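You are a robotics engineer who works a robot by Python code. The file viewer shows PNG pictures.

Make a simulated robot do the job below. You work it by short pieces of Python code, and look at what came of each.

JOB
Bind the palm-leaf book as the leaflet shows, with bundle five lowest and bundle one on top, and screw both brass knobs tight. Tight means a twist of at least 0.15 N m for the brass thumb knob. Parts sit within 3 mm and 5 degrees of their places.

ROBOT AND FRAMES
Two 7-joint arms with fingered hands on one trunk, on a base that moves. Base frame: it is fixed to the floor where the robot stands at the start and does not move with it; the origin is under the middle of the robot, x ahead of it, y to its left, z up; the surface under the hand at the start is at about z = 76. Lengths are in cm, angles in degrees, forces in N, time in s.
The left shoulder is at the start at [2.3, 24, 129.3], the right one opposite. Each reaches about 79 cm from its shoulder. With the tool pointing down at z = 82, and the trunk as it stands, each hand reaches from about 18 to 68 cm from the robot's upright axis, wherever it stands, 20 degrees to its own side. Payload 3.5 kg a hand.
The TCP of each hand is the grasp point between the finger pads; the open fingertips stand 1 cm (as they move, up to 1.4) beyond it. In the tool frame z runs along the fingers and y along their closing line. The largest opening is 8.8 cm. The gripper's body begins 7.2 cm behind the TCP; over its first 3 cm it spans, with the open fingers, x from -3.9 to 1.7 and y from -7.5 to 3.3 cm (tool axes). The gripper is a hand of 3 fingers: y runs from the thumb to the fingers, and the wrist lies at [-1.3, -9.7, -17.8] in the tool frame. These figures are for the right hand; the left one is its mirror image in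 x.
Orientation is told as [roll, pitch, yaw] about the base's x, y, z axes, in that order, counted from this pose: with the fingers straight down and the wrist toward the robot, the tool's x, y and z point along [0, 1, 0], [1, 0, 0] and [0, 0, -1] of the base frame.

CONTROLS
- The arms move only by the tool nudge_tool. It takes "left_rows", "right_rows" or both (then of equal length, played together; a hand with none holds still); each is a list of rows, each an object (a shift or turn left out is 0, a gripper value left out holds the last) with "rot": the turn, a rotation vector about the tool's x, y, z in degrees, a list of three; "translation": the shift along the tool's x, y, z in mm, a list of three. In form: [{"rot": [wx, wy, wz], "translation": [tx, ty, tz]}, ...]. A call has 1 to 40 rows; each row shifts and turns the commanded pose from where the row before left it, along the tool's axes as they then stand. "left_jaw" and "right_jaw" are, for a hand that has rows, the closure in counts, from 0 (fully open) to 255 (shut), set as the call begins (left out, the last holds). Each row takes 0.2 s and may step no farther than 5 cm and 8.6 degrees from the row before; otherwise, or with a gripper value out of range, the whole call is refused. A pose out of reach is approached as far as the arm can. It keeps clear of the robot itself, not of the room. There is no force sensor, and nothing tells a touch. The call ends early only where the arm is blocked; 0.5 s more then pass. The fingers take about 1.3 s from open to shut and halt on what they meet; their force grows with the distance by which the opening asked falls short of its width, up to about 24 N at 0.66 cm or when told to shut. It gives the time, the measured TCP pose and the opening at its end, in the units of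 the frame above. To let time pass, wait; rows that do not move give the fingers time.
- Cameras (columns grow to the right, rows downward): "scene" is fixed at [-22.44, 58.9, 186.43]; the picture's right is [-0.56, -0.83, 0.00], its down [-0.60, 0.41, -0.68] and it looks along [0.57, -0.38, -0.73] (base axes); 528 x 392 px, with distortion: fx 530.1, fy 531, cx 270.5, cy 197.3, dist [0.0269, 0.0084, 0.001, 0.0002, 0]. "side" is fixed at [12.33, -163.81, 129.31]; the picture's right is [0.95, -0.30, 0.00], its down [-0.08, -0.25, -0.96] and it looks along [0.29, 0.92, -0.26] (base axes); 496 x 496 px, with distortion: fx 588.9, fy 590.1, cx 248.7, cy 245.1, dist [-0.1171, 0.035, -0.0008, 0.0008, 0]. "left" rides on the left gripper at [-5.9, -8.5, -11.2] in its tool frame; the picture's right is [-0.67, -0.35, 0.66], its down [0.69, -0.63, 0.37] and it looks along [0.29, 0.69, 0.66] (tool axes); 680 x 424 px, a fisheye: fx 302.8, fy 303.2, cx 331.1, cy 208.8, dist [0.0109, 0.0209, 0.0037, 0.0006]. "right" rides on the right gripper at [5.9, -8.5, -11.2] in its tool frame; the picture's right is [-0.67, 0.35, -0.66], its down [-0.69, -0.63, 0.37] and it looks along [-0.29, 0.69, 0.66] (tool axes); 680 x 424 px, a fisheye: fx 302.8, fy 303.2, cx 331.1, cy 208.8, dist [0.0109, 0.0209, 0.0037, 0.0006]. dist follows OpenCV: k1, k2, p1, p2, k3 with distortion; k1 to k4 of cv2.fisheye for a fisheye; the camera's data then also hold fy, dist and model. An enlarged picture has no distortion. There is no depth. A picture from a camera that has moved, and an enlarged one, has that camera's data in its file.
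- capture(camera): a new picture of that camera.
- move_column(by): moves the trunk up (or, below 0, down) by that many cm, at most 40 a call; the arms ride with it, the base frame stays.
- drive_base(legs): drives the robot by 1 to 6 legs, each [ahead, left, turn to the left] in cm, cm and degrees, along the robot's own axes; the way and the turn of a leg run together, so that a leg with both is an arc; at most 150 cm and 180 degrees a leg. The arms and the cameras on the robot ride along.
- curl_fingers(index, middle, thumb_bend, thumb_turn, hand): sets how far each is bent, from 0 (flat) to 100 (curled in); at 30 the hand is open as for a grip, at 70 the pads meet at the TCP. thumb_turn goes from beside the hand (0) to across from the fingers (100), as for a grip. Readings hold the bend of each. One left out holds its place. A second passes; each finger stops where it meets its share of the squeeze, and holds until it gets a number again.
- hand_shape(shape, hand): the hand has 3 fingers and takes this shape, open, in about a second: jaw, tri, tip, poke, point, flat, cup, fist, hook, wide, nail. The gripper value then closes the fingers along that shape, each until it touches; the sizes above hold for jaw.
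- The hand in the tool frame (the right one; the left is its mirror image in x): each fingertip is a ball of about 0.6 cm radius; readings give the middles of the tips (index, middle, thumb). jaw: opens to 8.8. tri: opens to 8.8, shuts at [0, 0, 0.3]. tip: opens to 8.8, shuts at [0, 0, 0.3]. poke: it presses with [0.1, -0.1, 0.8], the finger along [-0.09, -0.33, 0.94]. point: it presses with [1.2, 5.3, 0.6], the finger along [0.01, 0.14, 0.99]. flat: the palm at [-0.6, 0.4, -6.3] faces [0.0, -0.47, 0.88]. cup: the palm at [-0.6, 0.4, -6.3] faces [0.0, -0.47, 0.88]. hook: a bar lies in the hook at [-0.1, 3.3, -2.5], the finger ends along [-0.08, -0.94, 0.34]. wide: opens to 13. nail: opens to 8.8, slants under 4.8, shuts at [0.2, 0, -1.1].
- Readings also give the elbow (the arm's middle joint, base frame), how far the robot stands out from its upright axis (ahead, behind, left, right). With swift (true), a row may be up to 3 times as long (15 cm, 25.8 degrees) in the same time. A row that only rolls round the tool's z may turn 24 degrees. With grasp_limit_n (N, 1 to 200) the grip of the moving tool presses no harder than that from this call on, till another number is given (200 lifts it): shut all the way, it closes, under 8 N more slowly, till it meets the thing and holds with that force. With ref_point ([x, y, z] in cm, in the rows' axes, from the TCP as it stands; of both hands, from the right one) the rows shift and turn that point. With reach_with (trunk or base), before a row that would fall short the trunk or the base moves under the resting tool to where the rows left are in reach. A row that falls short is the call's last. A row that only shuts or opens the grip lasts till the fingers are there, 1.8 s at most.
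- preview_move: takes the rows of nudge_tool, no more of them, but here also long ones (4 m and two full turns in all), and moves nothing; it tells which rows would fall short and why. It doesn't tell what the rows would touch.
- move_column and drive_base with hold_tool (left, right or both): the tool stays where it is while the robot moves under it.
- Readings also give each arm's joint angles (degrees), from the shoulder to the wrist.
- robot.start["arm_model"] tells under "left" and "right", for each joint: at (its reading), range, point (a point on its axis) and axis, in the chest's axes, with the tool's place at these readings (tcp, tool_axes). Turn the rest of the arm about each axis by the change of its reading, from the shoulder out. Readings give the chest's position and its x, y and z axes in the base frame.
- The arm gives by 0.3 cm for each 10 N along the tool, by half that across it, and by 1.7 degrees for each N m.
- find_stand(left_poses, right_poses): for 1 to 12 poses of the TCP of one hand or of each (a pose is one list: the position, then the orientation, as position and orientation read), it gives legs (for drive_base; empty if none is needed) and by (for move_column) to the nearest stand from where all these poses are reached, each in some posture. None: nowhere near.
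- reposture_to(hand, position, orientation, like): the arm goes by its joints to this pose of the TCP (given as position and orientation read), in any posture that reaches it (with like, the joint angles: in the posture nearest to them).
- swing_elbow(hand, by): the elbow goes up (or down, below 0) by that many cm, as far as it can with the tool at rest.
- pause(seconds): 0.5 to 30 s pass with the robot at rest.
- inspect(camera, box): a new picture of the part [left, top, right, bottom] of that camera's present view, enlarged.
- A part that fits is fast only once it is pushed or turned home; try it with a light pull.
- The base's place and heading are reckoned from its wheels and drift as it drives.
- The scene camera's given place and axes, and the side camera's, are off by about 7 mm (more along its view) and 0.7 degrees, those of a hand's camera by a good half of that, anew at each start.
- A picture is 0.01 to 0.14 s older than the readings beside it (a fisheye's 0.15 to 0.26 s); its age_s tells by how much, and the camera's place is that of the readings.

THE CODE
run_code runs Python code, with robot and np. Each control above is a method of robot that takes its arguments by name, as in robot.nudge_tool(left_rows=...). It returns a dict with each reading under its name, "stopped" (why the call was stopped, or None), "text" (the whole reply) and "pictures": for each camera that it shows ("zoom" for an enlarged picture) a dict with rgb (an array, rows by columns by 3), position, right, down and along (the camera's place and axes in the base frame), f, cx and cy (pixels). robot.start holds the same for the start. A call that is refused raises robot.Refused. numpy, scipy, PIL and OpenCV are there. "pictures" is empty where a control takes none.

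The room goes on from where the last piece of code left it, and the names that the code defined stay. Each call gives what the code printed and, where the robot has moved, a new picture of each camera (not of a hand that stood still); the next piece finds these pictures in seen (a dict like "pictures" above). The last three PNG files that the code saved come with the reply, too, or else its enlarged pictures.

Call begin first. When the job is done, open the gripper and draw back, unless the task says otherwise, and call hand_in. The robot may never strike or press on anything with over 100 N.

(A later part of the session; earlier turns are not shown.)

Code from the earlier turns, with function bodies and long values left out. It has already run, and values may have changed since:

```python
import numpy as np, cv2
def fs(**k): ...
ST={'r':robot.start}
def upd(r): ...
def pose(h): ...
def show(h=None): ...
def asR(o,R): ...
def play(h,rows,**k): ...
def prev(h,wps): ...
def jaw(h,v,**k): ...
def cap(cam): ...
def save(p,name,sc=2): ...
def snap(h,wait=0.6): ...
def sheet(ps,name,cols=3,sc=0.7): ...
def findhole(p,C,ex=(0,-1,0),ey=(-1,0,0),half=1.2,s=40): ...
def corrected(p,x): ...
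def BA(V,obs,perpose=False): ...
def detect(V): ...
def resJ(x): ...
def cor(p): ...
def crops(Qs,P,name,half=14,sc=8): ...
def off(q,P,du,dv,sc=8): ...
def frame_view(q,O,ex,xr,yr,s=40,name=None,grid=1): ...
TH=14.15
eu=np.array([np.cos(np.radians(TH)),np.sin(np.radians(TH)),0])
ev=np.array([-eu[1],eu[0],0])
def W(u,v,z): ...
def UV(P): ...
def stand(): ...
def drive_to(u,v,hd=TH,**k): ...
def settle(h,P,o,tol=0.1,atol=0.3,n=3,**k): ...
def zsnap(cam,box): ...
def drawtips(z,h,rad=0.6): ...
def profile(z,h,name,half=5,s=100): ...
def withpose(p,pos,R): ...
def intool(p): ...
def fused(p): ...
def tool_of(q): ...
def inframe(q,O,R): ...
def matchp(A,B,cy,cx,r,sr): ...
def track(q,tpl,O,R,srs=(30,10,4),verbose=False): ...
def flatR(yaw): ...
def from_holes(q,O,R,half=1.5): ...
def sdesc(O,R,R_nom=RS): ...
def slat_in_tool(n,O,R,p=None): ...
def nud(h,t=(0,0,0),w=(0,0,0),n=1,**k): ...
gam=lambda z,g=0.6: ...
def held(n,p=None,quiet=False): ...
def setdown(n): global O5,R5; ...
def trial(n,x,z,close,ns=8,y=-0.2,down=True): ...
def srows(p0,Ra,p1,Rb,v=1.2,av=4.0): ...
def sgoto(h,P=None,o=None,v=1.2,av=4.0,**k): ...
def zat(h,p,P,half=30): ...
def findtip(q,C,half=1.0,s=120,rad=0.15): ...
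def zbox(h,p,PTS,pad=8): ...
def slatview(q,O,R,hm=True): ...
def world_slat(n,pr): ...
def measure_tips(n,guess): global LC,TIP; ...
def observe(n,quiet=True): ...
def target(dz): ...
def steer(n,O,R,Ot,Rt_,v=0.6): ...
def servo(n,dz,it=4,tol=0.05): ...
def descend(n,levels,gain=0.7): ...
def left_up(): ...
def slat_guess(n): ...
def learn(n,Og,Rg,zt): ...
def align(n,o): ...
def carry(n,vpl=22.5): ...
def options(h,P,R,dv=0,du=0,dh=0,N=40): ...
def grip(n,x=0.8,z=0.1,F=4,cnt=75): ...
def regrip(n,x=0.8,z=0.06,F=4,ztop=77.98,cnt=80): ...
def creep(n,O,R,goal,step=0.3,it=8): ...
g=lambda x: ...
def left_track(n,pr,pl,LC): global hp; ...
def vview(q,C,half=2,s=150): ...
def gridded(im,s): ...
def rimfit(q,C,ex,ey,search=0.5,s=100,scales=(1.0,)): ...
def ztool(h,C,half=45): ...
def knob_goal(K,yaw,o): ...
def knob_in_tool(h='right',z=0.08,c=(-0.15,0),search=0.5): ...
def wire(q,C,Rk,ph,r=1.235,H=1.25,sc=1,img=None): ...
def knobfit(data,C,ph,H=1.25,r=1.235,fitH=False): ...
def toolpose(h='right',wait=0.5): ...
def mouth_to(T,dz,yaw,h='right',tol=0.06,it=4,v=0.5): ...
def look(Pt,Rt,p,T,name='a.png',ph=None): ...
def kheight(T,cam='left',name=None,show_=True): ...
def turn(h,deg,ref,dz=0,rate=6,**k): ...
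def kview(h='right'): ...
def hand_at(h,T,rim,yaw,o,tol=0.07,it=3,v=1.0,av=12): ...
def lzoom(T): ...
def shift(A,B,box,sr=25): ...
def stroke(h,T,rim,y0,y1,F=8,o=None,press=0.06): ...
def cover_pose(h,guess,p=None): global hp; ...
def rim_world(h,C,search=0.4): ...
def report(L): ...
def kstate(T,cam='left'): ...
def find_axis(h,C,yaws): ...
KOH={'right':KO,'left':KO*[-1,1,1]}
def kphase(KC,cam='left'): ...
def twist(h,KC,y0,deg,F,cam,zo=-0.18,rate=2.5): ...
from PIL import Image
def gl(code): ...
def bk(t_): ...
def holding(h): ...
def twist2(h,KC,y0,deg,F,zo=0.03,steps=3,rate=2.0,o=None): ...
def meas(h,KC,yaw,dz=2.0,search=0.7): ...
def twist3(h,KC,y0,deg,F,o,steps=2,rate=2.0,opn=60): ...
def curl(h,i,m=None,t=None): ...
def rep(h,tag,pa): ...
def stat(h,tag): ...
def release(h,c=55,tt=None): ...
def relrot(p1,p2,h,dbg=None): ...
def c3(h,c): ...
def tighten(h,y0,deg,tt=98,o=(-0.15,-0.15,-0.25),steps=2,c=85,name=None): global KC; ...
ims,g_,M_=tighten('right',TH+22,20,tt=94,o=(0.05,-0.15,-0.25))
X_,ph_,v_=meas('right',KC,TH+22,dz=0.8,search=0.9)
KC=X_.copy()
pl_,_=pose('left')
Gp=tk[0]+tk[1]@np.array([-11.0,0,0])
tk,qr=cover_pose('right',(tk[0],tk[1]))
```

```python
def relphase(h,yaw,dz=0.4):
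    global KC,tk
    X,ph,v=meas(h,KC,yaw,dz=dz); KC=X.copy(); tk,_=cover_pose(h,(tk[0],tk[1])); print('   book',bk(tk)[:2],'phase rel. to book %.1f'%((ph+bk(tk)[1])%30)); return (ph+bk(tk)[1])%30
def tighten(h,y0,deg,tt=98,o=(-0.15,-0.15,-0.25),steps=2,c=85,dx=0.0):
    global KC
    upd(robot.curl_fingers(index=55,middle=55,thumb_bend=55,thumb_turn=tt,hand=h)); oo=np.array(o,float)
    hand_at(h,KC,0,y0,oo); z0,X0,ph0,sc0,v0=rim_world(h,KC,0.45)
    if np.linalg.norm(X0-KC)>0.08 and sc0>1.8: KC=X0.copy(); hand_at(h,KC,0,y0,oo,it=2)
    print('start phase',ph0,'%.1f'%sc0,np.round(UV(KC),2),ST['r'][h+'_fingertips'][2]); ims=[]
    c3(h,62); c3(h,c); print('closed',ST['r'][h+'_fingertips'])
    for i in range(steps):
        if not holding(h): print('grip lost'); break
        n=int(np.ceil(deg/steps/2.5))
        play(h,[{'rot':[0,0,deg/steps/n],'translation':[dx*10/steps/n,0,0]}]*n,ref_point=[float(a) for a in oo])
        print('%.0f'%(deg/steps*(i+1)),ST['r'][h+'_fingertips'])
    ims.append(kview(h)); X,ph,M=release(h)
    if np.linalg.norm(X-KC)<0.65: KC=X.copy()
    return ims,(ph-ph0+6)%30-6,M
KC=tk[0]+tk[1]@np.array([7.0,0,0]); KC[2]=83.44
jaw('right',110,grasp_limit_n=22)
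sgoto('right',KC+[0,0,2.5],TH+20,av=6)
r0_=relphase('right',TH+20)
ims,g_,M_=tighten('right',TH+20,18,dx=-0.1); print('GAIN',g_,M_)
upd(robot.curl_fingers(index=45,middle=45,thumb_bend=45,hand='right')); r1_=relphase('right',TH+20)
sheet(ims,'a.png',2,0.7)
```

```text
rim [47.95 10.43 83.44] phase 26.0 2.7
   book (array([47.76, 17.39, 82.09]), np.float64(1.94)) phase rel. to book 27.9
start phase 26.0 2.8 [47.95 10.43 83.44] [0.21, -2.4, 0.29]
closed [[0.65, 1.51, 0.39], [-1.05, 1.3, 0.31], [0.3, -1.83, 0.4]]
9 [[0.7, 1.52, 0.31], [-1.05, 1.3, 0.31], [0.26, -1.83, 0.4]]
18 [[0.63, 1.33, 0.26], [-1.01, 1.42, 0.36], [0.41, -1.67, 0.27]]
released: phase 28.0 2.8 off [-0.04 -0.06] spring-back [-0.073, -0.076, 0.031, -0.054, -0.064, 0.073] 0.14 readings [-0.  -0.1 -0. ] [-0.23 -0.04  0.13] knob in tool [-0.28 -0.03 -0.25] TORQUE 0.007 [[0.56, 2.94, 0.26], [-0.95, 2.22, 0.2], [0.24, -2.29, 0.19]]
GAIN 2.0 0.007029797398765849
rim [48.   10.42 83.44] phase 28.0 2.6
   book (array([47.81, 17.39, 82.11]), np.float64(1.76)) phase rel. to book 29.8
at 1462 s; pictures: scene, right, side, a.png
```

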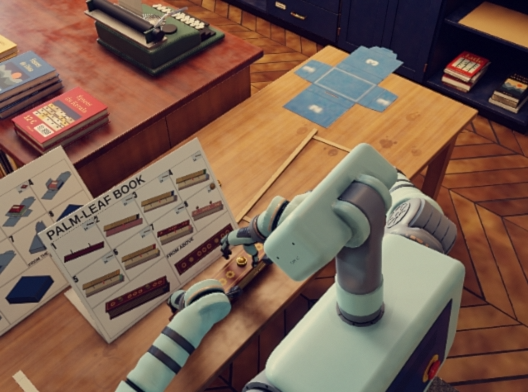

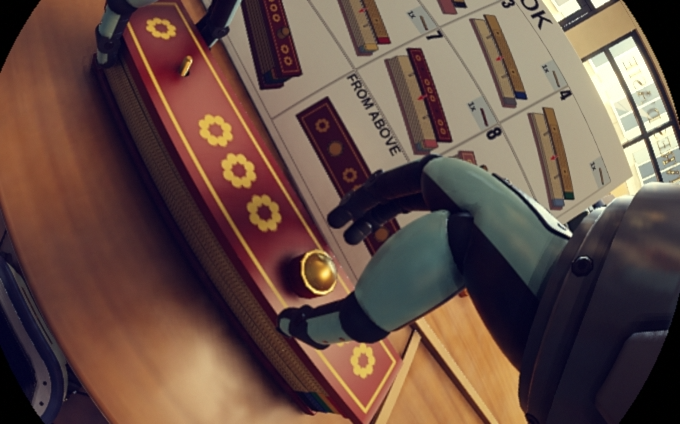

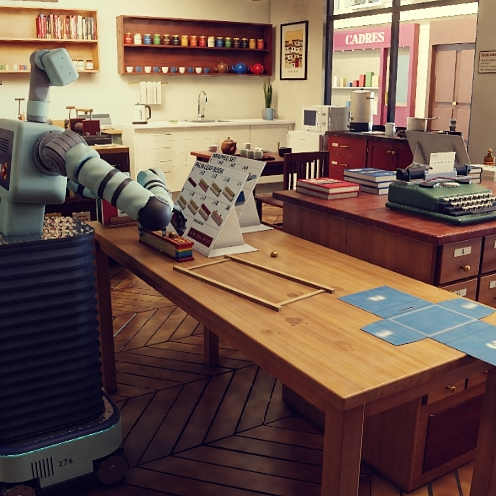

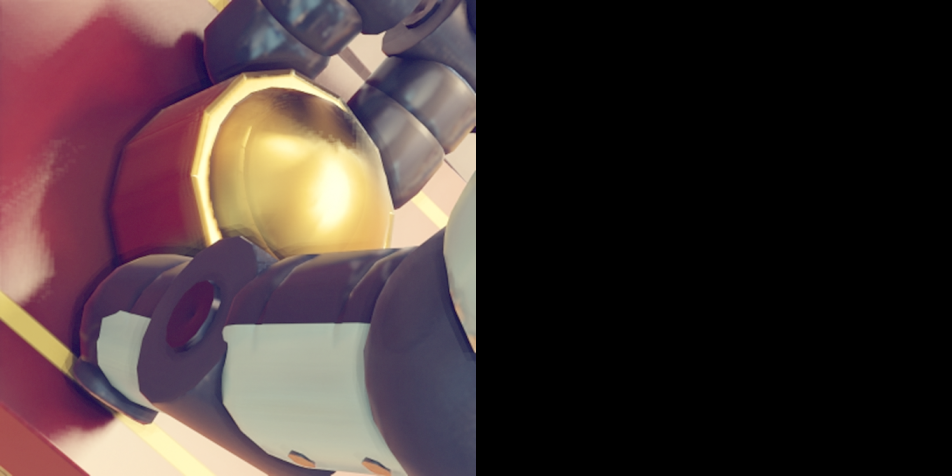

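```python
upd(robot.curl_fingers(index=55,middle=55,thumb_bend=55,thumb_turn=98,hand='right')); oo=np.array([-0.15,-0.15,-0.25])
hand_at('right',KC,0,TH+20,oo); pa=snap('right',1.0); stat('right','open'); ims=[kview('right')]
c3('right',62); rep('right',62,pa); c3('right',85); rep('right',85,pa); ims.append(kview('right'))
for i in range(4):
    if not holding('right'): break
    turn('right',5,oo,rate=2.5); stat('right',5*i+5); ims.append(kview('right'))
X_,ph_,M_=release('right')
sheet(ims,'a.png',3,0.6)
```

```text
open [55.0, 55.0, 54.0, 99.0] [[0.52, 2.26, 0.25], [-0.89, 2.1, 0.36], [0.35, -2.44, 0.22]] phase 26.0 2.8 off [-0.07  0.  ]
62 bend [60.0, 62.0, 61.0] [[0.5, 1.63, 0.34], [-0.86, 1.46, 0.38], [0.14, -1.86, 0.39]] phase 26.0 2.4 off [-0.04  0.  ] shift [0.04, 0.02, 0.0, 0.11, -0.02, -0.08]
85 bend [62.0, 68.0, 63.0] [[0.6, 1.46, 0.29], [-0.74, 1.11, 0.1], [0.32, -1.81, 0.39]] phase 28.0 2.3 off [-0.09  0.02] shift [0.1, -0.07, -0.03, -0.11, 0.03, -0.03]
5 [63.0, 69.0, 63.0, 100.0] [[0.68, 1.43, 0.24], [-0.87, 0.97, 0.1], [0.23, -1.91, 0.5]] phase 28.0 2.5 off [-0.15  0.11]
10 [63.0, 69.0, 63.0, 100.0] [[0.68, 1.43, 0.24], [-0.87, 0.97, 0.1], [-0.05, -1.86, 0.41]] phase 28.0 2.6 off [-0.19  0.06]
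15 [63.0, 69.0, 67.0, 100.0] [[0.56, 1.41, 0.37], [-0.88, 1.02, 0.04], [-0.19, -1.89, 0.29]] phase 28.0 2.6 off [-0.2   0.14]
20 [64.0, 69.0, 67.0, 100.0] [[0.6, 1.36, 0.28], [-0.78, 1.03, -0.03], [-0.24, -1.92, 0.41]] phase 28.0 2.8 off [-0.34  0.1 ]
released: phase 28.0 2.8 off [-0.26  0.17] spring-back [-0.161, 0.07, 0.136, 0.168, -0.014, 0.072] 0.14 readings [-0.3  0.1  0.2] [ 0.25  0.02 -0.03] knob in tool [ 0.31 -0.36 -0.31] TORQUE 0.043 [[0.51, 3.08, 0.32], [-0.95, 2.13, 0.25], [0.2, -2.35, 0.26]]
at 1479 s; pictures: scene, right, side, a.png
```

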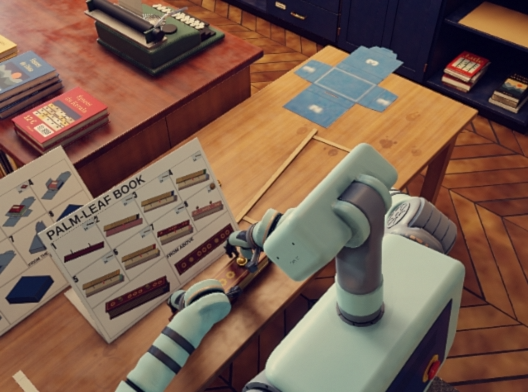

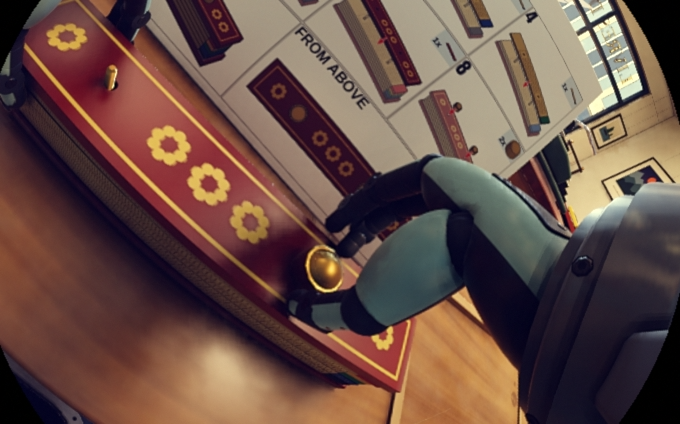

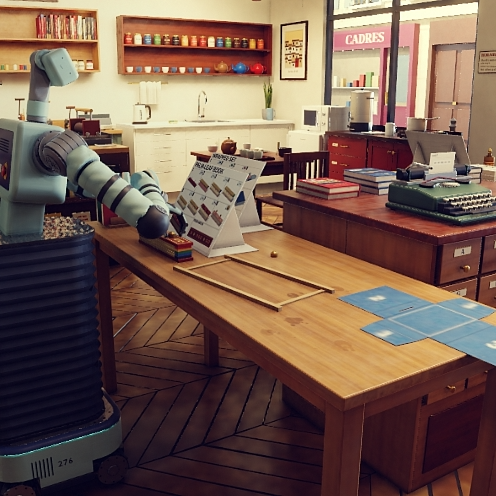

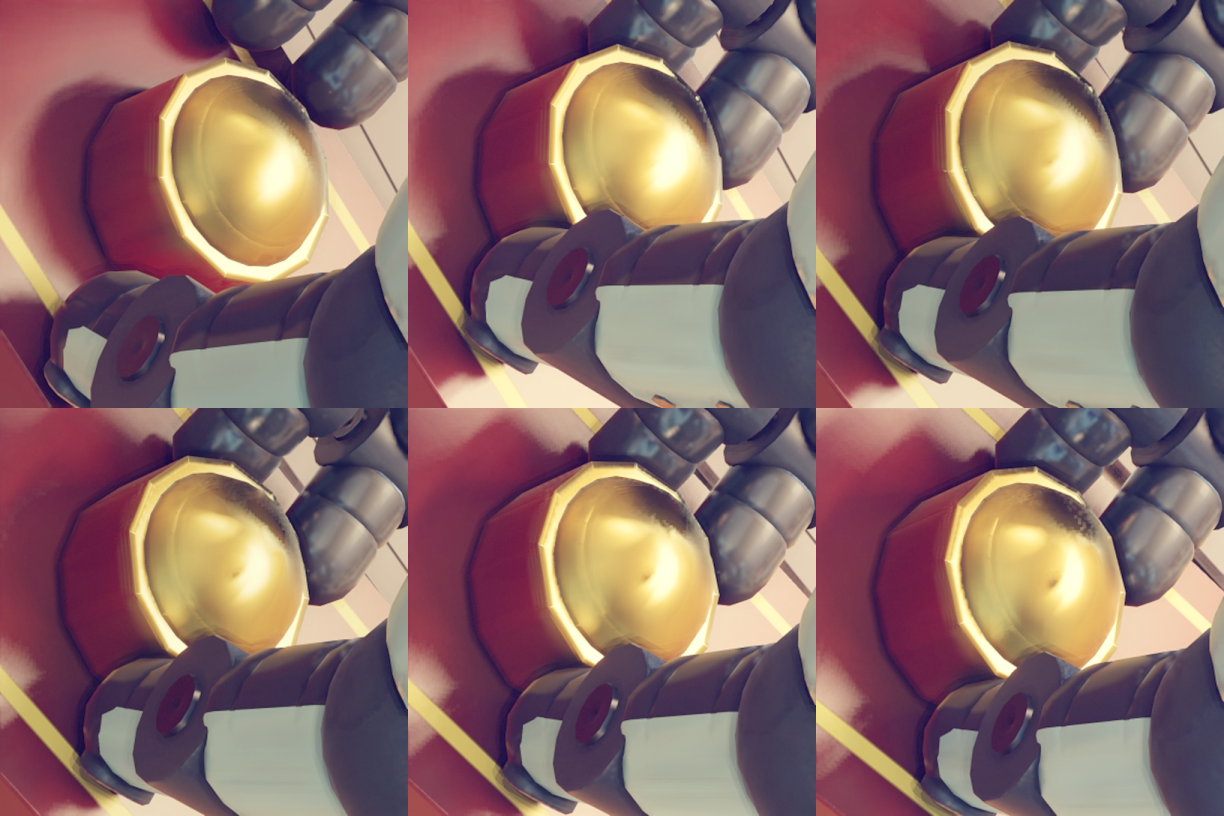

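```python
def tighten(h,y0,deg,tt=98,o=(-0.25,-0.15,-0.25),c=85,dx=0.0,rate=7,mid=True):
    global KC
    upd(robot.curl_fingers(index=55,middle=55,thumb_bend=55,thumb_turn=tt,hand=h)); oo=np.array(o,float)
    hand_at(h,KC,0,y0,oo); z0,X0,ph0,sc0,v0=rim_world(h,KC,0.45)
    if sc0>1.8: KC=X0.copy(); hand_at(h,KC,0,y0,oo,it=2)
    Pt,Rt,_=toolpose(h,0.5); print('start phase',ph0,'%.1f'%sc0,np.round(UV(KC),2),'knob in tool',np.round(Rt.T@(KC-Pt),2),'thumb',ST['r'][h+'_fingertips'][2]); ims=[]
    c3(h,62); c3(h,c); print('closed',ST['r'][h+'_fingertips'])
    if holding(h):
        n=int(np.ceil(deg/rate)); play(h,[{'rot':[0,0,deg/n],'translation':[dx*10/n,0,0]}]*n,ref_point=[float(a) for a in oo]); print('turned',ST['r'][h+'_fingertips'])
    p1=snap(h,0); X,ph,M=release(h); pc=snap(h,0); x,e,n=relrot(p1,pc,h); print('early picture',np.round(x,3).tolist(),'%.2f'%e)
    if np.linalg.norm(X-KC)<0.65: KC=X.copy()
    return [p1['rgb']],(ph-ph0+6)%30-6,M
KC=X_.copy()
for k_ in range(2):
    ims,g_,M_=tighten('right',TH+20,20); print('GAIN',g_,M_)
upd(robot.curl_fingers(index=45,middle=45,thumb_bend=45,hand='right')); r1_=relphase('right',TH+20)
```

```text
start phase 0.0 2.7 [47.88 10.5  83.44] knob in tool [-0.19 -0.12 -0.17] thumb [0.3, -2.41, 0.2]
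closed [[0.65, 1.38, 0.43], [-0.97, 1.1, 0.16], [0.2, -1.9, 0.46]]
turned [[0.78, 1.3, 0.31], [-0.97, 1.1, 0.16], [-0.38, -1.89, 0.37]]
released: phase 2.0 2.5 off [-0.14  0.07] spring-back [-0.042, 0.13, 0.078, 0.212, 0.008, 0.007] 0.16 readings [0.  0.1 0.1] [0.16 0.09 0.08] knob in tool [-0.   -0.19 -0.19] TORQUE 0.018 [[0.47, 3.06, 0.35], [-0.78, 2.23, 0.31], [0.32, -2.35, 0.32]]
early picture [-0.022, -0.047, 0.692, 0.151, 0.065, 0.013] 0.25
GAIN 2.0 0.018356463387064825
start phase 2.0 2.8 [47.75 10.63 83.44] knob in tool [-0.25 -0.15 -0.26] thumb [0.32, -2.35, 0.32]
closed [[0.63, 1.47, 0.42], [-1.0, 1.25, 0.32], [0.38, -1.73, 0.31]]
turned [[0.69, 1.43, 0.28], [-0.91, 1.16, 0.21], [-0.15, -1.93, 0.26]]
released: phase 6.0 2.8 off [-0.03  0.1 ] spring-back [-0.178, -0.023, 0.181, 0.066, 0.019, 0.044] 0.05 readings [-0.2  0.1  0.1] [ 0.22 -0.02  0.12] knob in tool [ 0.09 -0.19 -0.19] TORQUE 0.097 [[0.53, 3.05, 0.35], [-0.82, 2.18, 0.31], [0.1, -2.37, 0.2]]
early picture [-0.278, -0.199, 0.755, 0.008, 0.04, 0.055] 0.09
GAIN 4.0 0.09672686931988381
rim [47.66 10.56 83.44] phase 6.0 2.6
   book (array([47.58, 17.52, 82.07]), np.float64(1.12)) phase rel. to book 7.1
at 1507 s; pictures: scene, right, side, 3125_zoom.png, 3140_zoom.png, 3147_zoom.png
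```

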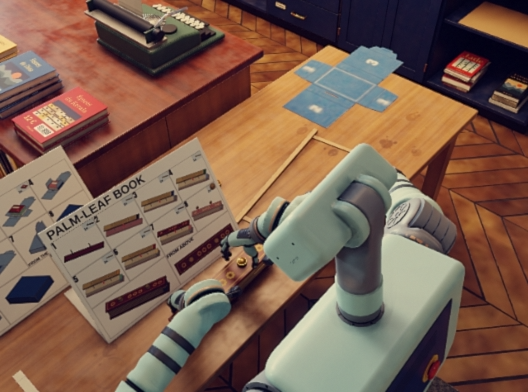

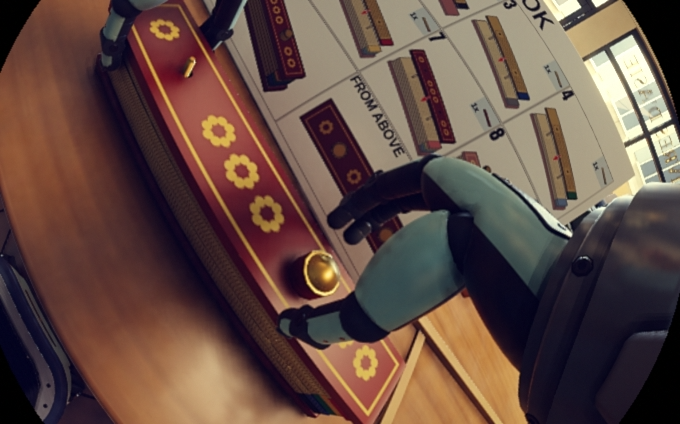

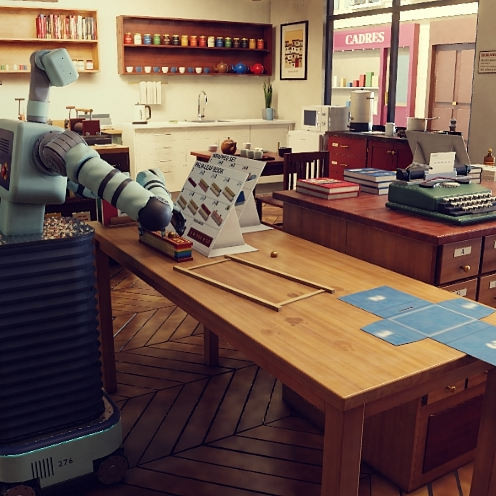

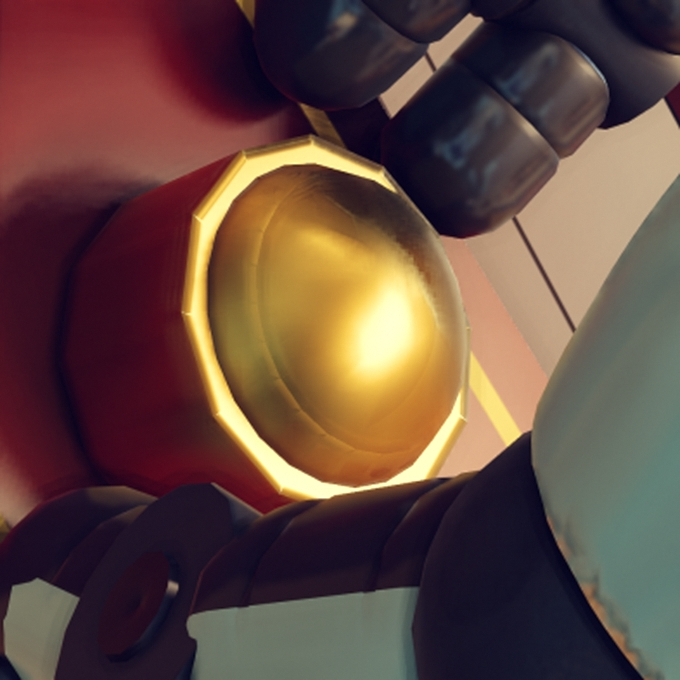

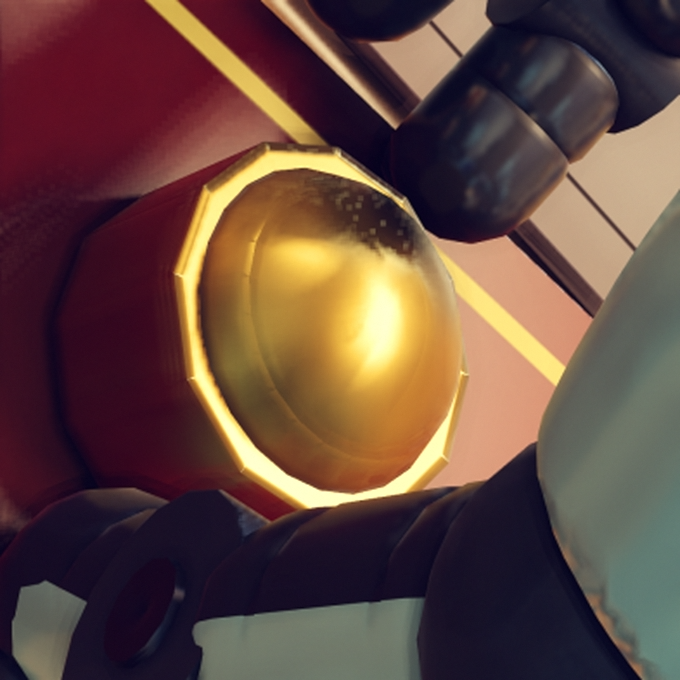

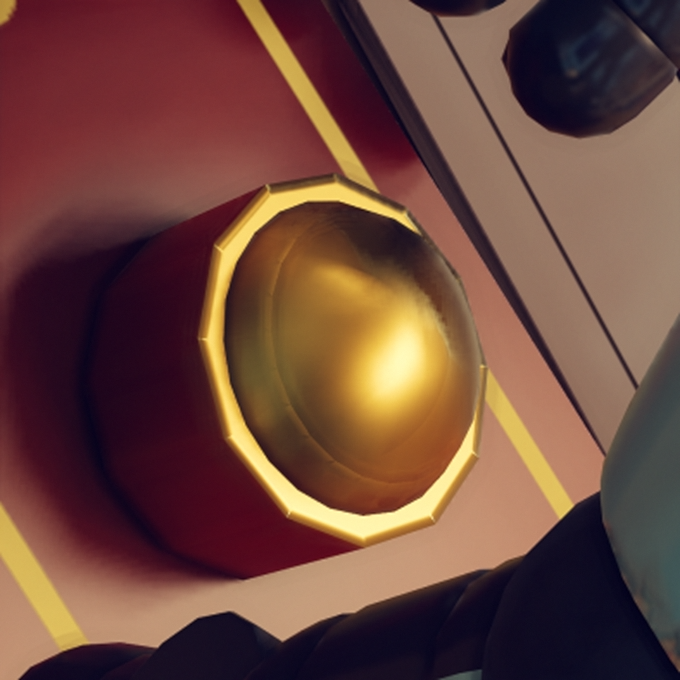

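```python
for k_ in range(3):
    ims,g_,M_=tighten('right',TH+18,14,dx=-0.3,o=(-0.2,-0.15,-0.25)); print('GAIN',g_,M_,'\n')
upd(robot.curl_fingers(index=45,middle=45,thumb_bend=45,hand='right')); r1_=relphase('right',TH+20); print(ST['r']['left_fingertips'])
Image.fromarray(kview('right')).save('a.png')
```

```text
start phase 6.0 3.0 [47.74 10.67 83.44] knob in tool [-0.14  0.07 -0.24] thumb [0.21, -2.38, 0.27]
closed [[0.71, 1.43, 0.31], [-1.06, 1.57, 0.38], [0.25, -1.73, 0.22]]
turned [[0.69, 1.29, 0.27], [-1.06, 1.57, 0.38], [0.18, -1.63, 0.34]]
released: phase 18.0 2.8 off [ 0.05 -0.13] spring-back [0.004, -0.216, 0.281, -0.249, 0.038, 0.039] 0.23 readings [-0.2  0.   0.3] [-0.29  0.12 -0.01] knob in tool [-0.21  0.   -0.22] TORQUE 0.170 [[0.5, 2.85, 0.39], [-0.9, 2.23, 0.29], [0.18, -2.3, 0.3]]
early picture [0.002, -0.002, 0.997, -0.304, 0.058, -0.011] 0.24
GAIN 12.0 0.16982511403646383 

start phase 20.0 2.5 [47.76 10.46 83.44] knob in tool [-0.16  0.   -0.25] thumb [0.18, -2.3, 0.3]
closed [[0.59, 1.47, 0.32], [-1.02, 1.53, 0.27], [0.32, -1.53, 0.3]]
turned [[0.59, 1.47, 0.32], [-1.02, 1.53, 0.27], [0.32, -1.53, 0.3]]
released: phase 0.0 3.0 off [-0.02 -0.08] spring-back [-0.048, -0.213, 0.242, -0.282, 0.072, -0.027] 0.25 readings [-0.1 -0.1  0.2] [-0.27  0.17  0.05] knob in tool [-0.17 -0.01 -0.22] TORQUE 0.152 [[0.52, 3.1, 0.3], [-0.97, 2.16, 0.28], [0.19, -2.41, 0.22]]
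early picture [-0.074, -0.07, 2.484, -0.322, 0.077, -0.024] 0.15
GAIN 10.0 0.15205742434000585 

start phase 0.0 2.9 [47.79 10.36 83.44] knob in tool [-0.11 -0.14 -0.24] thumb [0.19, -2.41, 0.22]
closed [[0.84, 1.16, 0.27], [-0.84, 1.17, 0.15], [0.59, -1.75, 0.35]]
turned [[0.67, 1.09, 0.37], [-0.97, 1.34, 0.23], [0.3, -1.72, 0.4]]
released: phase 4.0 2.8 off [-0.13 -0.05] spring-back [-0.215, -0.404, 0.034, -0.289, 0.003, -0.057] 0.08 readings [-0.3 -0.3  0.1] [-0.24 -0.13  0.11] knob in tool [-0.2  -0.42 -0.18] TORQUE 0.101 [[0.52, 3.07, 0.33], [-0.93, 2.13, 0.28], [0.3, -2.22, 0.33]]
early picture [0.141, -0.167, 0.749, -0.272, 0.057, -0.033] 0.13
GAIN 4.0 0.10140957023416855 

rim [47.73 10.22 83.44] phase 4.0 2.7
   book (array([47.6 , 17.21, 82.09]), np.float64(1.16)) phase rel. to book 5.2
[[-0.49, 2.15, 0.37], [0.84, 2.12, 0.42], [-0.25, -3.89, 0.19]]
at 1545 s; pictures: scene, right, side, a.png
```

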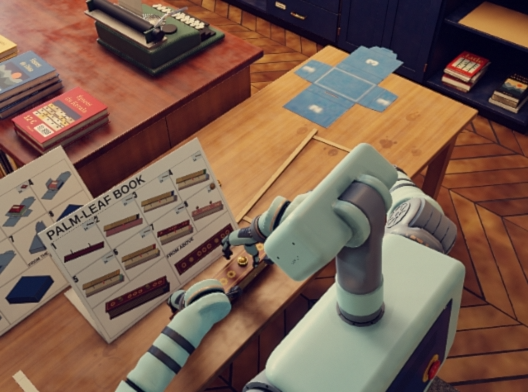

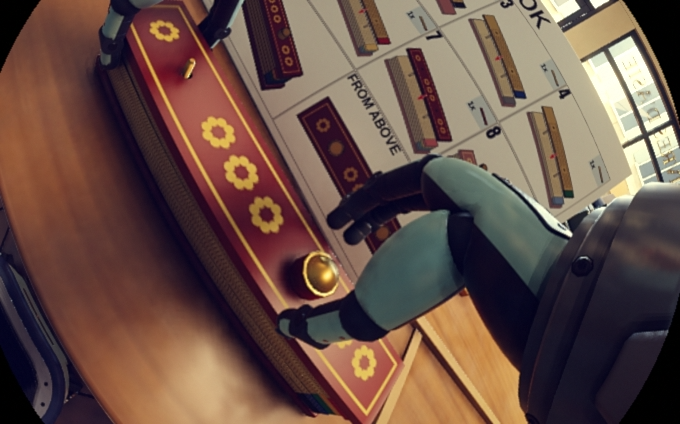

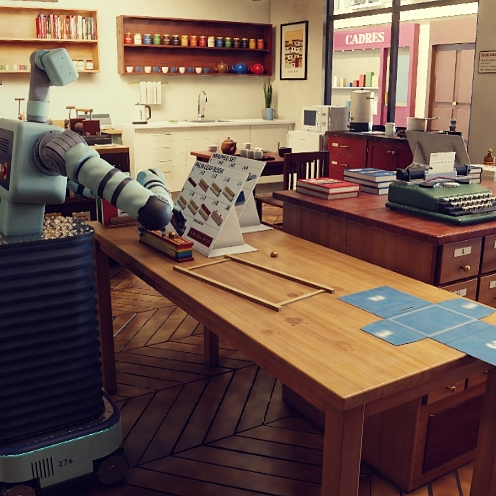

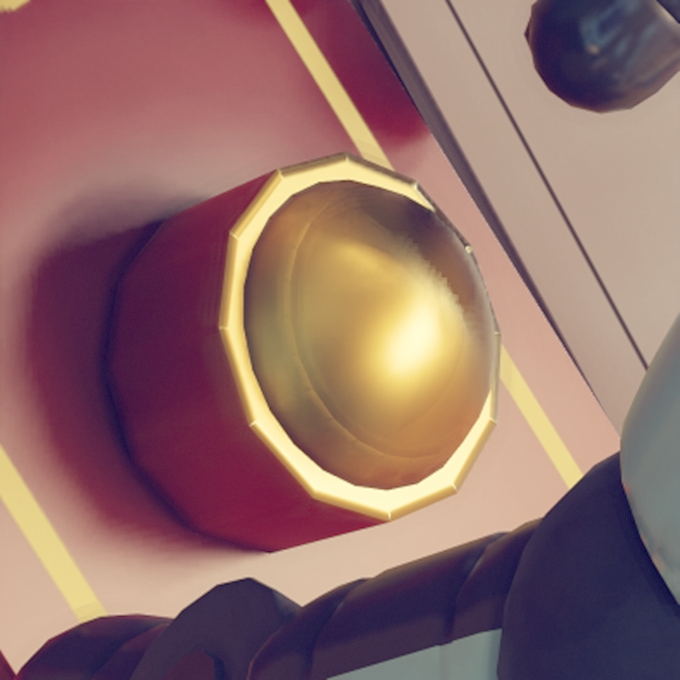

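```python
LOG=[]
for k_ in range(4):
    ims,g_,M_=tighten('right',TH+18,14,dx=-0.3,o=(-0.18,0.02,-0.25)); print('GAIN',g_,M_,'\n'); LOG.append((g_,round(M_,3)))
upd(robot.curl_fingers(index=45,middle=45,thumb_bend=45,hand='right')); r1_=relphase('right',TH+20); print(ST['r']['left_fingertips'],LOG)
Image.fromarray(kview('right')).save('a.png')
```

```text
start phase 2.0 3.1 [47.86 10.19 83.44] knob in tool [-0.18  0.08 -0.23] thumb [0.2, -2.34, 0.25]
closed [[0.76, 1.64, 0.4], [-1.04, 1.35, 0.26], [0.47, -1.6, 0.32]]
turned [[0.76, 1.45, 0.39], [-1.0, 1.53, 0.29], [0.46, -1.67, 0.33]]
released: phase 6.0 2.9 off [-0.07  0.01] spring-back [-0.038, -0.197, 0.212, -0.261, 0.012, -0.032] 0.23 readings [ 0.2 -0.1  0.2] [-0.18  0.03 -0.1 ] knob in tool [-0.05  0.06 -0.31] TORQUE 0.114 [[0.47, 3.05, 0.47], [-0.93, 2.26, 0.29], [0.22, -2.33, 0.19]]
early picture [-0.01, 0.084, 2.53, -0.32, 0.027, -0.029] 0.20
GAIN 4.0 0.11446394072255288 

start phase 6.0 3.1 [47.78 10.15 83.44] knob in tool [-0.06 -0.04 -0.33] thumb [0.25, -2.26, 0.17]
closed [[0.62, 1.47, 0.37], [-0.95, 1.27, 0.17], [0.36, -1.83, 0.29]]
turned [[0.6, 1.34, 0.41], [-0.95, 1.27, 0.17], [0.36, -1.83, 0.29]]
released: phase 6.0 3.0 off [ 0.02 -0.01] spring-back [-0.113, -0.174, 0.208, -0.201, 0.039, 0.007] 0.17 readings [-0.2 -0.1  0.2] [-0.19  0.3   0.08] knob in tool [-0.17 -0.12 -0.28] TORQUE 0.142 [[0.52, 2.99, 0.42], [-1.03, 2.22, 0.38], [0.29, -2.31, 0.24]]
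early picture [-0.016, -0.137, 0.41, -0.22, 0.08, 0.025] 0.06
GAIN 0.0 0.14246182281809824 

start phase 6.0 3.1 [47.81 10.11 83.44] knob in tool [-0.19 -0.13 -0.15] thumb [0.29, -2.32, 0.25]
closed [[0.64, 1.36, 0.42], [-0.88, 1.19, 0.23], [0.59, -1.64, 0.24]]
turned [[0.64, 1.19, 0.3], [-0.94, 1.31, 0.16], [0.48, -1.6, 0.26]]
released: phase 6.0 2.7 off [-0.05 -0.03] spring-back [-0.121, -0.156, 0.069, -0.209, 0.049, -0.044] 0.05 readings [ 0.  -0.2  0.1] [-0.22 -0.12 -0.09] knob in tool [-0.21 -0.31 -0.16] TORQUE 0.091 [[0.51, 3.03, 0.32], [-1.03, 2.34, 0.26], [0.34, -2.29, 0.24]]
early picture [-0.263, -0.418, 0.247, -0.207, 0.066, -0.047] 0.10
GAIN 0.0 0.09061415654459039 

start phase 8.0 3.0 [47.79 10.07 83.44] knob in tool [-0.19  0.05 -0.25] thumb [0.26, -2.37, 0.15]
closed [[0.57, 1.59, 0.44], [-0.88, 1.45, 0.34], [0.59, -1.65, 0.34]]
turned [[0.69, 1.51, 0.38], [-0.95, 1.52, 0.29], [0.49, -1.5, 0.35]]
released: phase 8.0 2.9 off [-0.1  -0.06] spring-back [-0.063, -0.191, 0.251, -0.254, 0.002, 0.009] 0.08 readings [-0.  -0.2  0.2] [-0.28  0.15  0.07] knob in tool [-0.21  0.02 -0.23] TORQUE 0.145 [[0.55, 2.95, 0.46], [-0.89, 2.16, 0.32], [0.33, -2.2, 0.3]]
early picture [-0.191, -0.401, 0.586, -0.268, -0.003, 0.004] 0.17
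GAIN 0.0 0.14491011827745393 

rim [47.72  9.99 83.44] phase 8.0 2.7
   book (array([47.57, 17.  , 82.12]), np.float64(1.01)) phase rel. to book 9.0
[[-0.55, 2.17, 0.4], [0.84, 2.12, 0.42], [-0.25, -3.89, 0.11]] [(np.float64(4.0), np.float64(0.114)), (np.float64(0.0), np.float64(0.142)), (np.float64(0.0), np.float64(0.091)), (np.float64(0.0), np.float64(0.145))]
at 1593 s; pictures: scene, right, side, a.png
```

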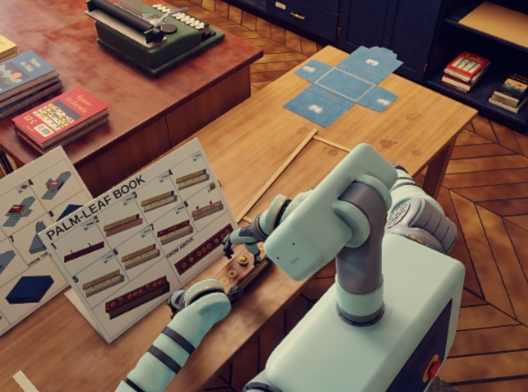

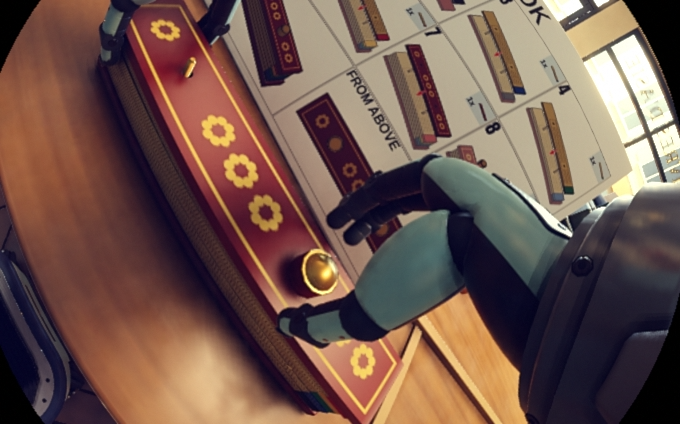

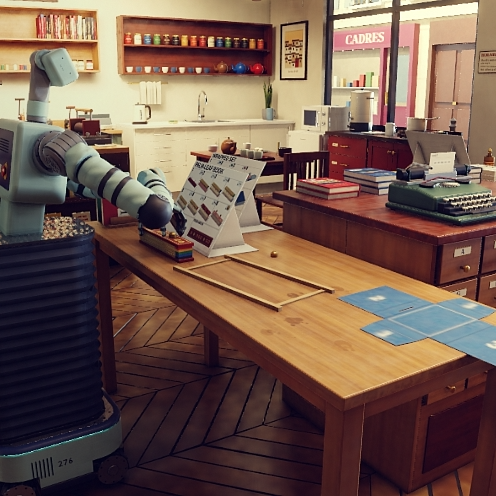

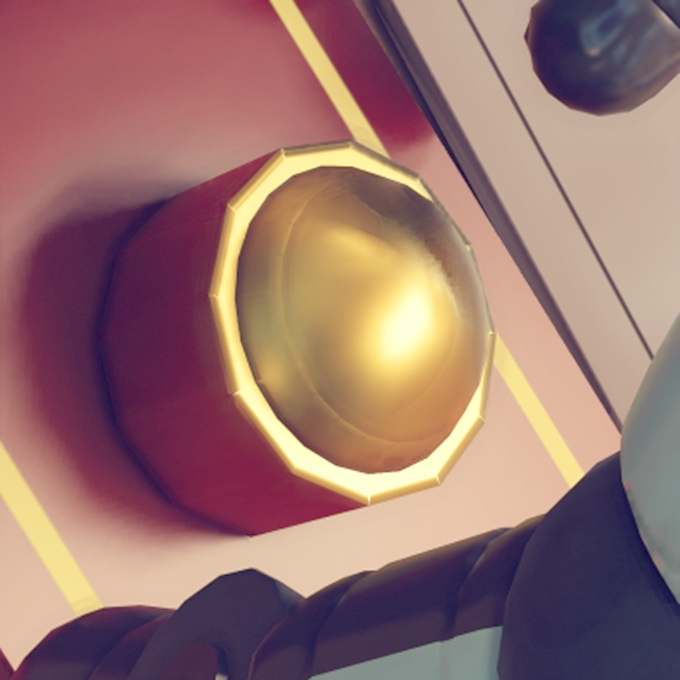

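```python
jaw('right',110,grasp_limit_n=200); LOG=[]
for k_,y_ in enumerate((18,26,34)):
    ims,g_,M_=tighten('right',TH+y_,16,dx=-0.4,o=(-0.18,0.0,-0.27),tt=99,rate=8); print('GAIN',g_,M_,'\n'); LOG.append((g_,round(M_,3)))
upd(robot.curl_fingers(index=45,middle=45,thumb_bend=45,hand='right')); r1_=relphase('right',TH+20); print(ST['r']['left_fingertips'],LOG)
Image.fromarray(kview('right')).save('a.png')
```

```text
start phase 8.0 2.8 [47.7   9.98 83.44] knob in tool [-0.22  0.07 -0.28] thumb [0.07, -2.42, 0.33]
closed [[0.74, 1.64, 0.5], [-0.99, 1.51, 0.43], [0.31, -1.7, 0.42]]
turned [[0.72, 1.34, 0.4], [-0.99, 1.51, 0.43], [0.27, -1.69, 0.42]]
released: phase 8.0 2.8 off [-0.06  0.01] spring-back [-0.065, -0.201, 0.243, -0.285, -0.01, 0.069] 0.04 readings [-0.1 -0.2  0.3] [-0.23  0.06  0.12] knob in tool [-0.09 -0.07 -0.24] TORQUE 0.156 [[0.57, 2.96, 0.44], [-0.85, 2.18, 0.25], [0.06, -2.32, 0.18]]
early picture [-0.228, -0.377, 0.489, -0.327, -0.009, 0.07] 0.10
GAIN 0.0 0.15600236259278238 

start phase 8.0 3.0 [47.75  9.91 83.44] knob in tool [-0.2   0.01 -0.29] thumb [0.06, -2.4, 0.18]
closed [[0.59, 1.74, 0.39], [-1.08, 1.31, 0.29], [0.2, -1.74, 0.4]]
turned [[0.7, 1.59, 0.37], [-0.95, 1.28, 0.34], [-0.15, -1.66, 0.26]]
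released: phase 14.0 2.8 off [-0.06 -0.02] spring-back [-0.063, -0.209, 0.29, -0.122, -0.002, 0.051] 0.04 readings [ 0.  -0.2  0.3] [-0.26  0.04  0.13] knob in tool [ 0.01  0.05 -0.15] TORQUE 0.166 [[0.47, 3.01, 0.39], [-0.91, 2.22, 0.21], [0.16, -2.36, 0.22]]
early picture [-0.151, -0.275, 2.196, -0.24, -0.01, 0.059] 0.18
GAIN 6.0 0.16601529698506626 

start phase 14.0 3.0 [47.65  9.9  83.44] knob in tool [-0.16 -0.04 -0.25] thumb [0.17, -2.48, 0.15]
closed [[0.73, 1.26, 0.43], [-1.17, 1.55, 0.33], [0.22, -1.63, 0.32]]
turned [[0.75, 1.24, 0.31], [-0.97, 1.54, 0.37], [0.13, -1.65, 0.31]]
released: phase 26.0 2.7 off [ 0.15 -0.07] spring-back [-0.096, -0.249, 0.384, -0.335, 0.052, 0.048] 0.11 readings [ 0.  -0.2  0.3] [-0.3   0.14  0.04] knob in tool [-0.17  0.03 -0.18] TORQUE 0.224 [[0.49, 2.99, 0.31], [-0.99, 2.32, 0.32], [0.08, -2.27, 0.29]]
early picture [0.045, -0.453, 2.756, -0.355, 0.007, 0.032] 0.65
GAIN 12.0 0.22403765794600872 

rim [47.68  9.82 83.44] phase 26.0 2.8
   book (array([47.6 , 16.78, 82.04]), np.float64(1.07)) phase rel. to book 27.1
[[-0.48, 2.09, 0.36], [0.84, 2.12, 0.42], [-0.17, -3.88, 0.25]] [(np.float64(0.0), np.float64(0.156)), (np.float64(6.0), np.float64(0.166)), (np.float64(12.0), np.float64(0.224))]
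at 1632 s; pictures: scene, side, a.png
```

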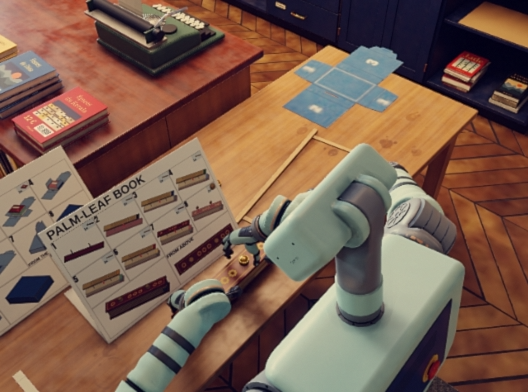

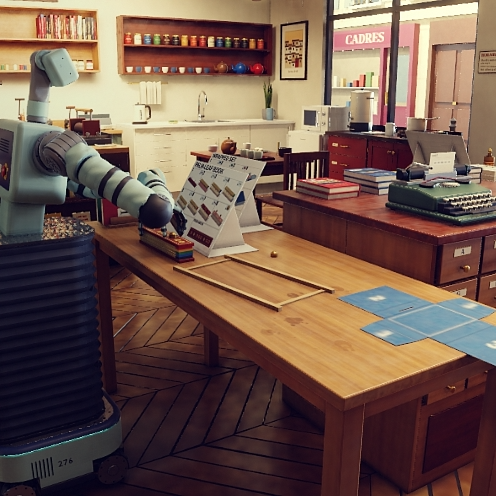

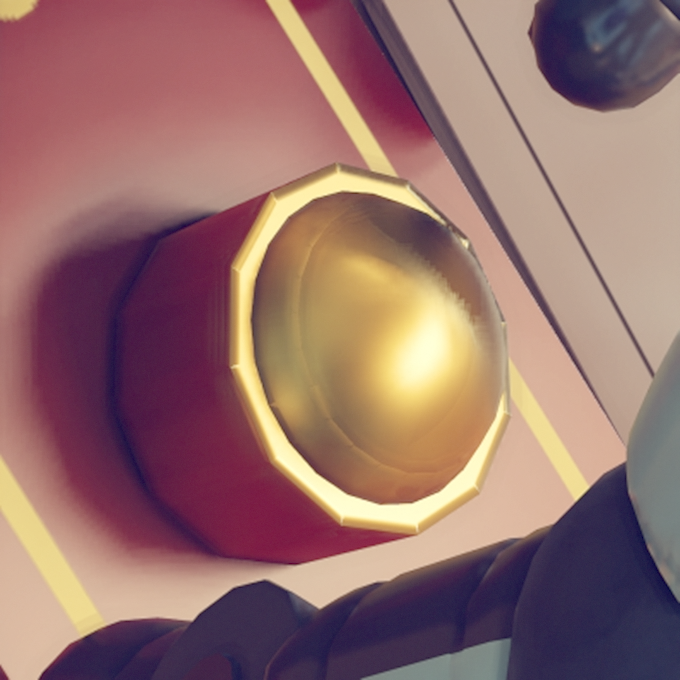

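```python
LOG=[]
for k_,y_ in enumerate((30,24)):
    ims,g_,M_=tighten('right',TH+y_,16,dx=-0.35,o=(-0.3,0.0,-0.27),tt=99,rate=8); print('GAIN',g_,M_,'\n'); LOG.append((g_,round(M_,3)))
upd(robot.curl_fingers(index=45,middle=45,thumb_bend=45,hand='right')); r1_=relphase('right',TH+20); print(ST['r']['left_fingertips'],LOG)
Image.fromarray(kview('right')).save('a.png')
```

```text
start phase 26.0 3.1 [47.65  9.84 83.44] knob in tool [-0.22 -0.08 -0.21] thumb [0.05, -2.25, 0.25]
closed [[0.6, 1.38, 0.26], [-0.96, 1.52, 0.37], [0.37, -1.6, 0.29]]
turned [[0.74, 1.28, 0.3], [-0.91, 1.58, 0.46], [0.14, -1.56, 0.33]]
released: phase 0.0 2.8 off [ 0.12 -0.14] spring-back [-0.117, -0.192, 0.362, -0.303, 0.077, -0.006] 0.12 readings [-0.2 -0.2  0.4] [-0.38  0.09 -0.01] knob in tool [-0.46 -0.03 -0.22] TORQUE 0.242 [[0.43, 3.02, 0.44], [-0.96, 2.11, 0.35], [0.23, -2.28, 0.32]]
early picture [0.051, 0.022, 0.499, -0.302, 0.108, -0.001] 0.11
GAIN 4.0 0.24242747509283163 

start phase 0.0 2.9 [47.73  9.67 83.44] knob in tool [-0.29  0.05 -0.3 ] thumb [0.23, -2.28, 0.32]
closed [[0.6, 1.39, 0.29], [-0.85, 1.49, 0.38], [0.21, -1.62, 0.32]]
turned [[0.86, 1.29, 0.37], [-0.88, 1.57, 0.4], [0.12, -1.6, 0.32]]
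released: phase 6.0 3.0 off [ 0.07 -0.04] spring-back [-0.259, -0.221, 0.424, -0.353, 0.039, 0.043] 0.05 readings [-0.3 -0.2  0.4] [-0.26  0.15 -0.02] knob in tool [-0.38  0.05 -0.24] TORQUE 0.248 [[0.43, 3.0, 0.4], [-0.9, 2.17, 0.31], [0.19, -2.31, 0.2]]
early picture [-0.294, -0.268, 0.745, -0.361, 0.064, 0.042] 0.12
GAIN 6.0 0.24831440037972383 

rim [47.68  9.68 83.44] phase 6.0 2.8
   book (array([47.52, 16.65, 82.12]), np.float64(1.06)) phase rel. to book 7.1
[[-0.49, 2.1, 0.4], [0.84, 2.12, 0.42], [-0.2, -3.93, 0.18]] [(np.float64(4.0), np.float64(0.242)), (np.float64(6.0), np.float64(0.248))]
at 1659 s; pictures: scene, side, a.png
```

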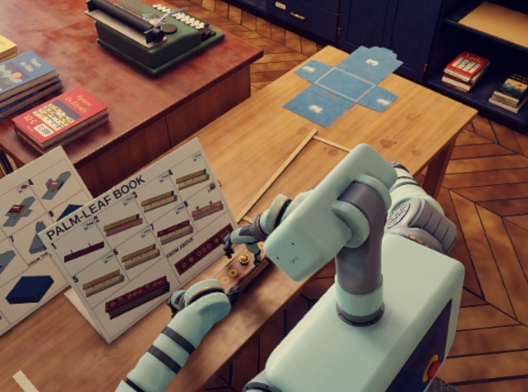

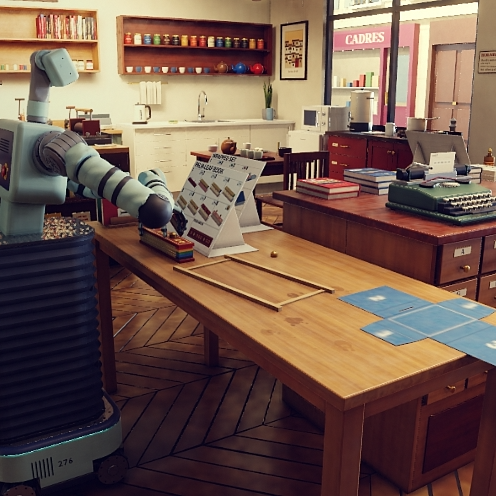

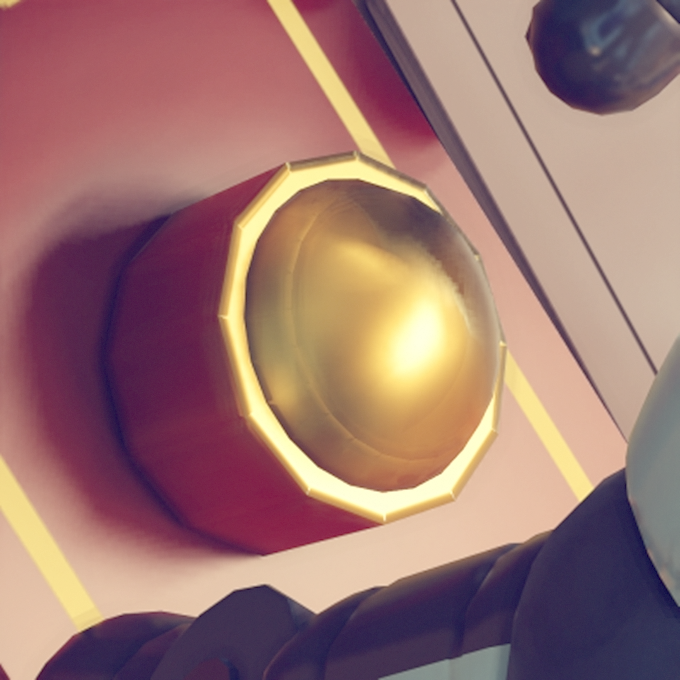

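```python
upd(robot.hand_shape(shape='jaw',hand='right')); sgoto('right',pose('right')[0]+[0,0,7],None,v=1.5)
pl_,_=pose('left'); sgoto('left',pl_+0.8*ev+0.7*eu,None,v=0.3); jaw('left',0); sgoto('left',pose('left')[0]+[0,0,10],None,v=1.5)
tk,qr=cover_pose('right',(W(47.9,17.4,82.1),flatR(TH-90))); print(bk(tk))
KA=W(75.5,-8,77.25)
for y_ in (0,15,30,45):
    print(y_,prev('right',[(W(55,-10,92),TH+y_),(KA+[0,0,8],TH+y_),(KA,TH+y_)])[:400] if False else ''); 
    print(fs(right_poses=[[*map(float,KA+[0,0,6]),0,0,TH+y_],[*map(float,KA),0,0,TH+y_]]))
print(prev('right',[(W(55,-10,92),TH+15),(KA+[0,0,8],TH+15),(KA,TH+15)]))
```

```text
(array([48.03, 17.25, 82.07]), np.float64(-0.7), (25, 25, 0.075, 0))
0 
legs: []
by: -20.0
15 
legs: [[7.5, 0.0, 0.0]]
by: -10.0
30 
legs: [[7.5, 0.0, 0.0]]
by: -10.0
45 
legs: [[7.5, -7.5, 0.0]]
by: -10.0
every row is in reach
right fingertips at the last pose, as now bent (base frame): [[79.2, 13.7, 76.9], [80.0, 12.3, 76.8], [70.8, 8.2, 77.0]]
at 1667 s; pictures: scene, right, left, side
```

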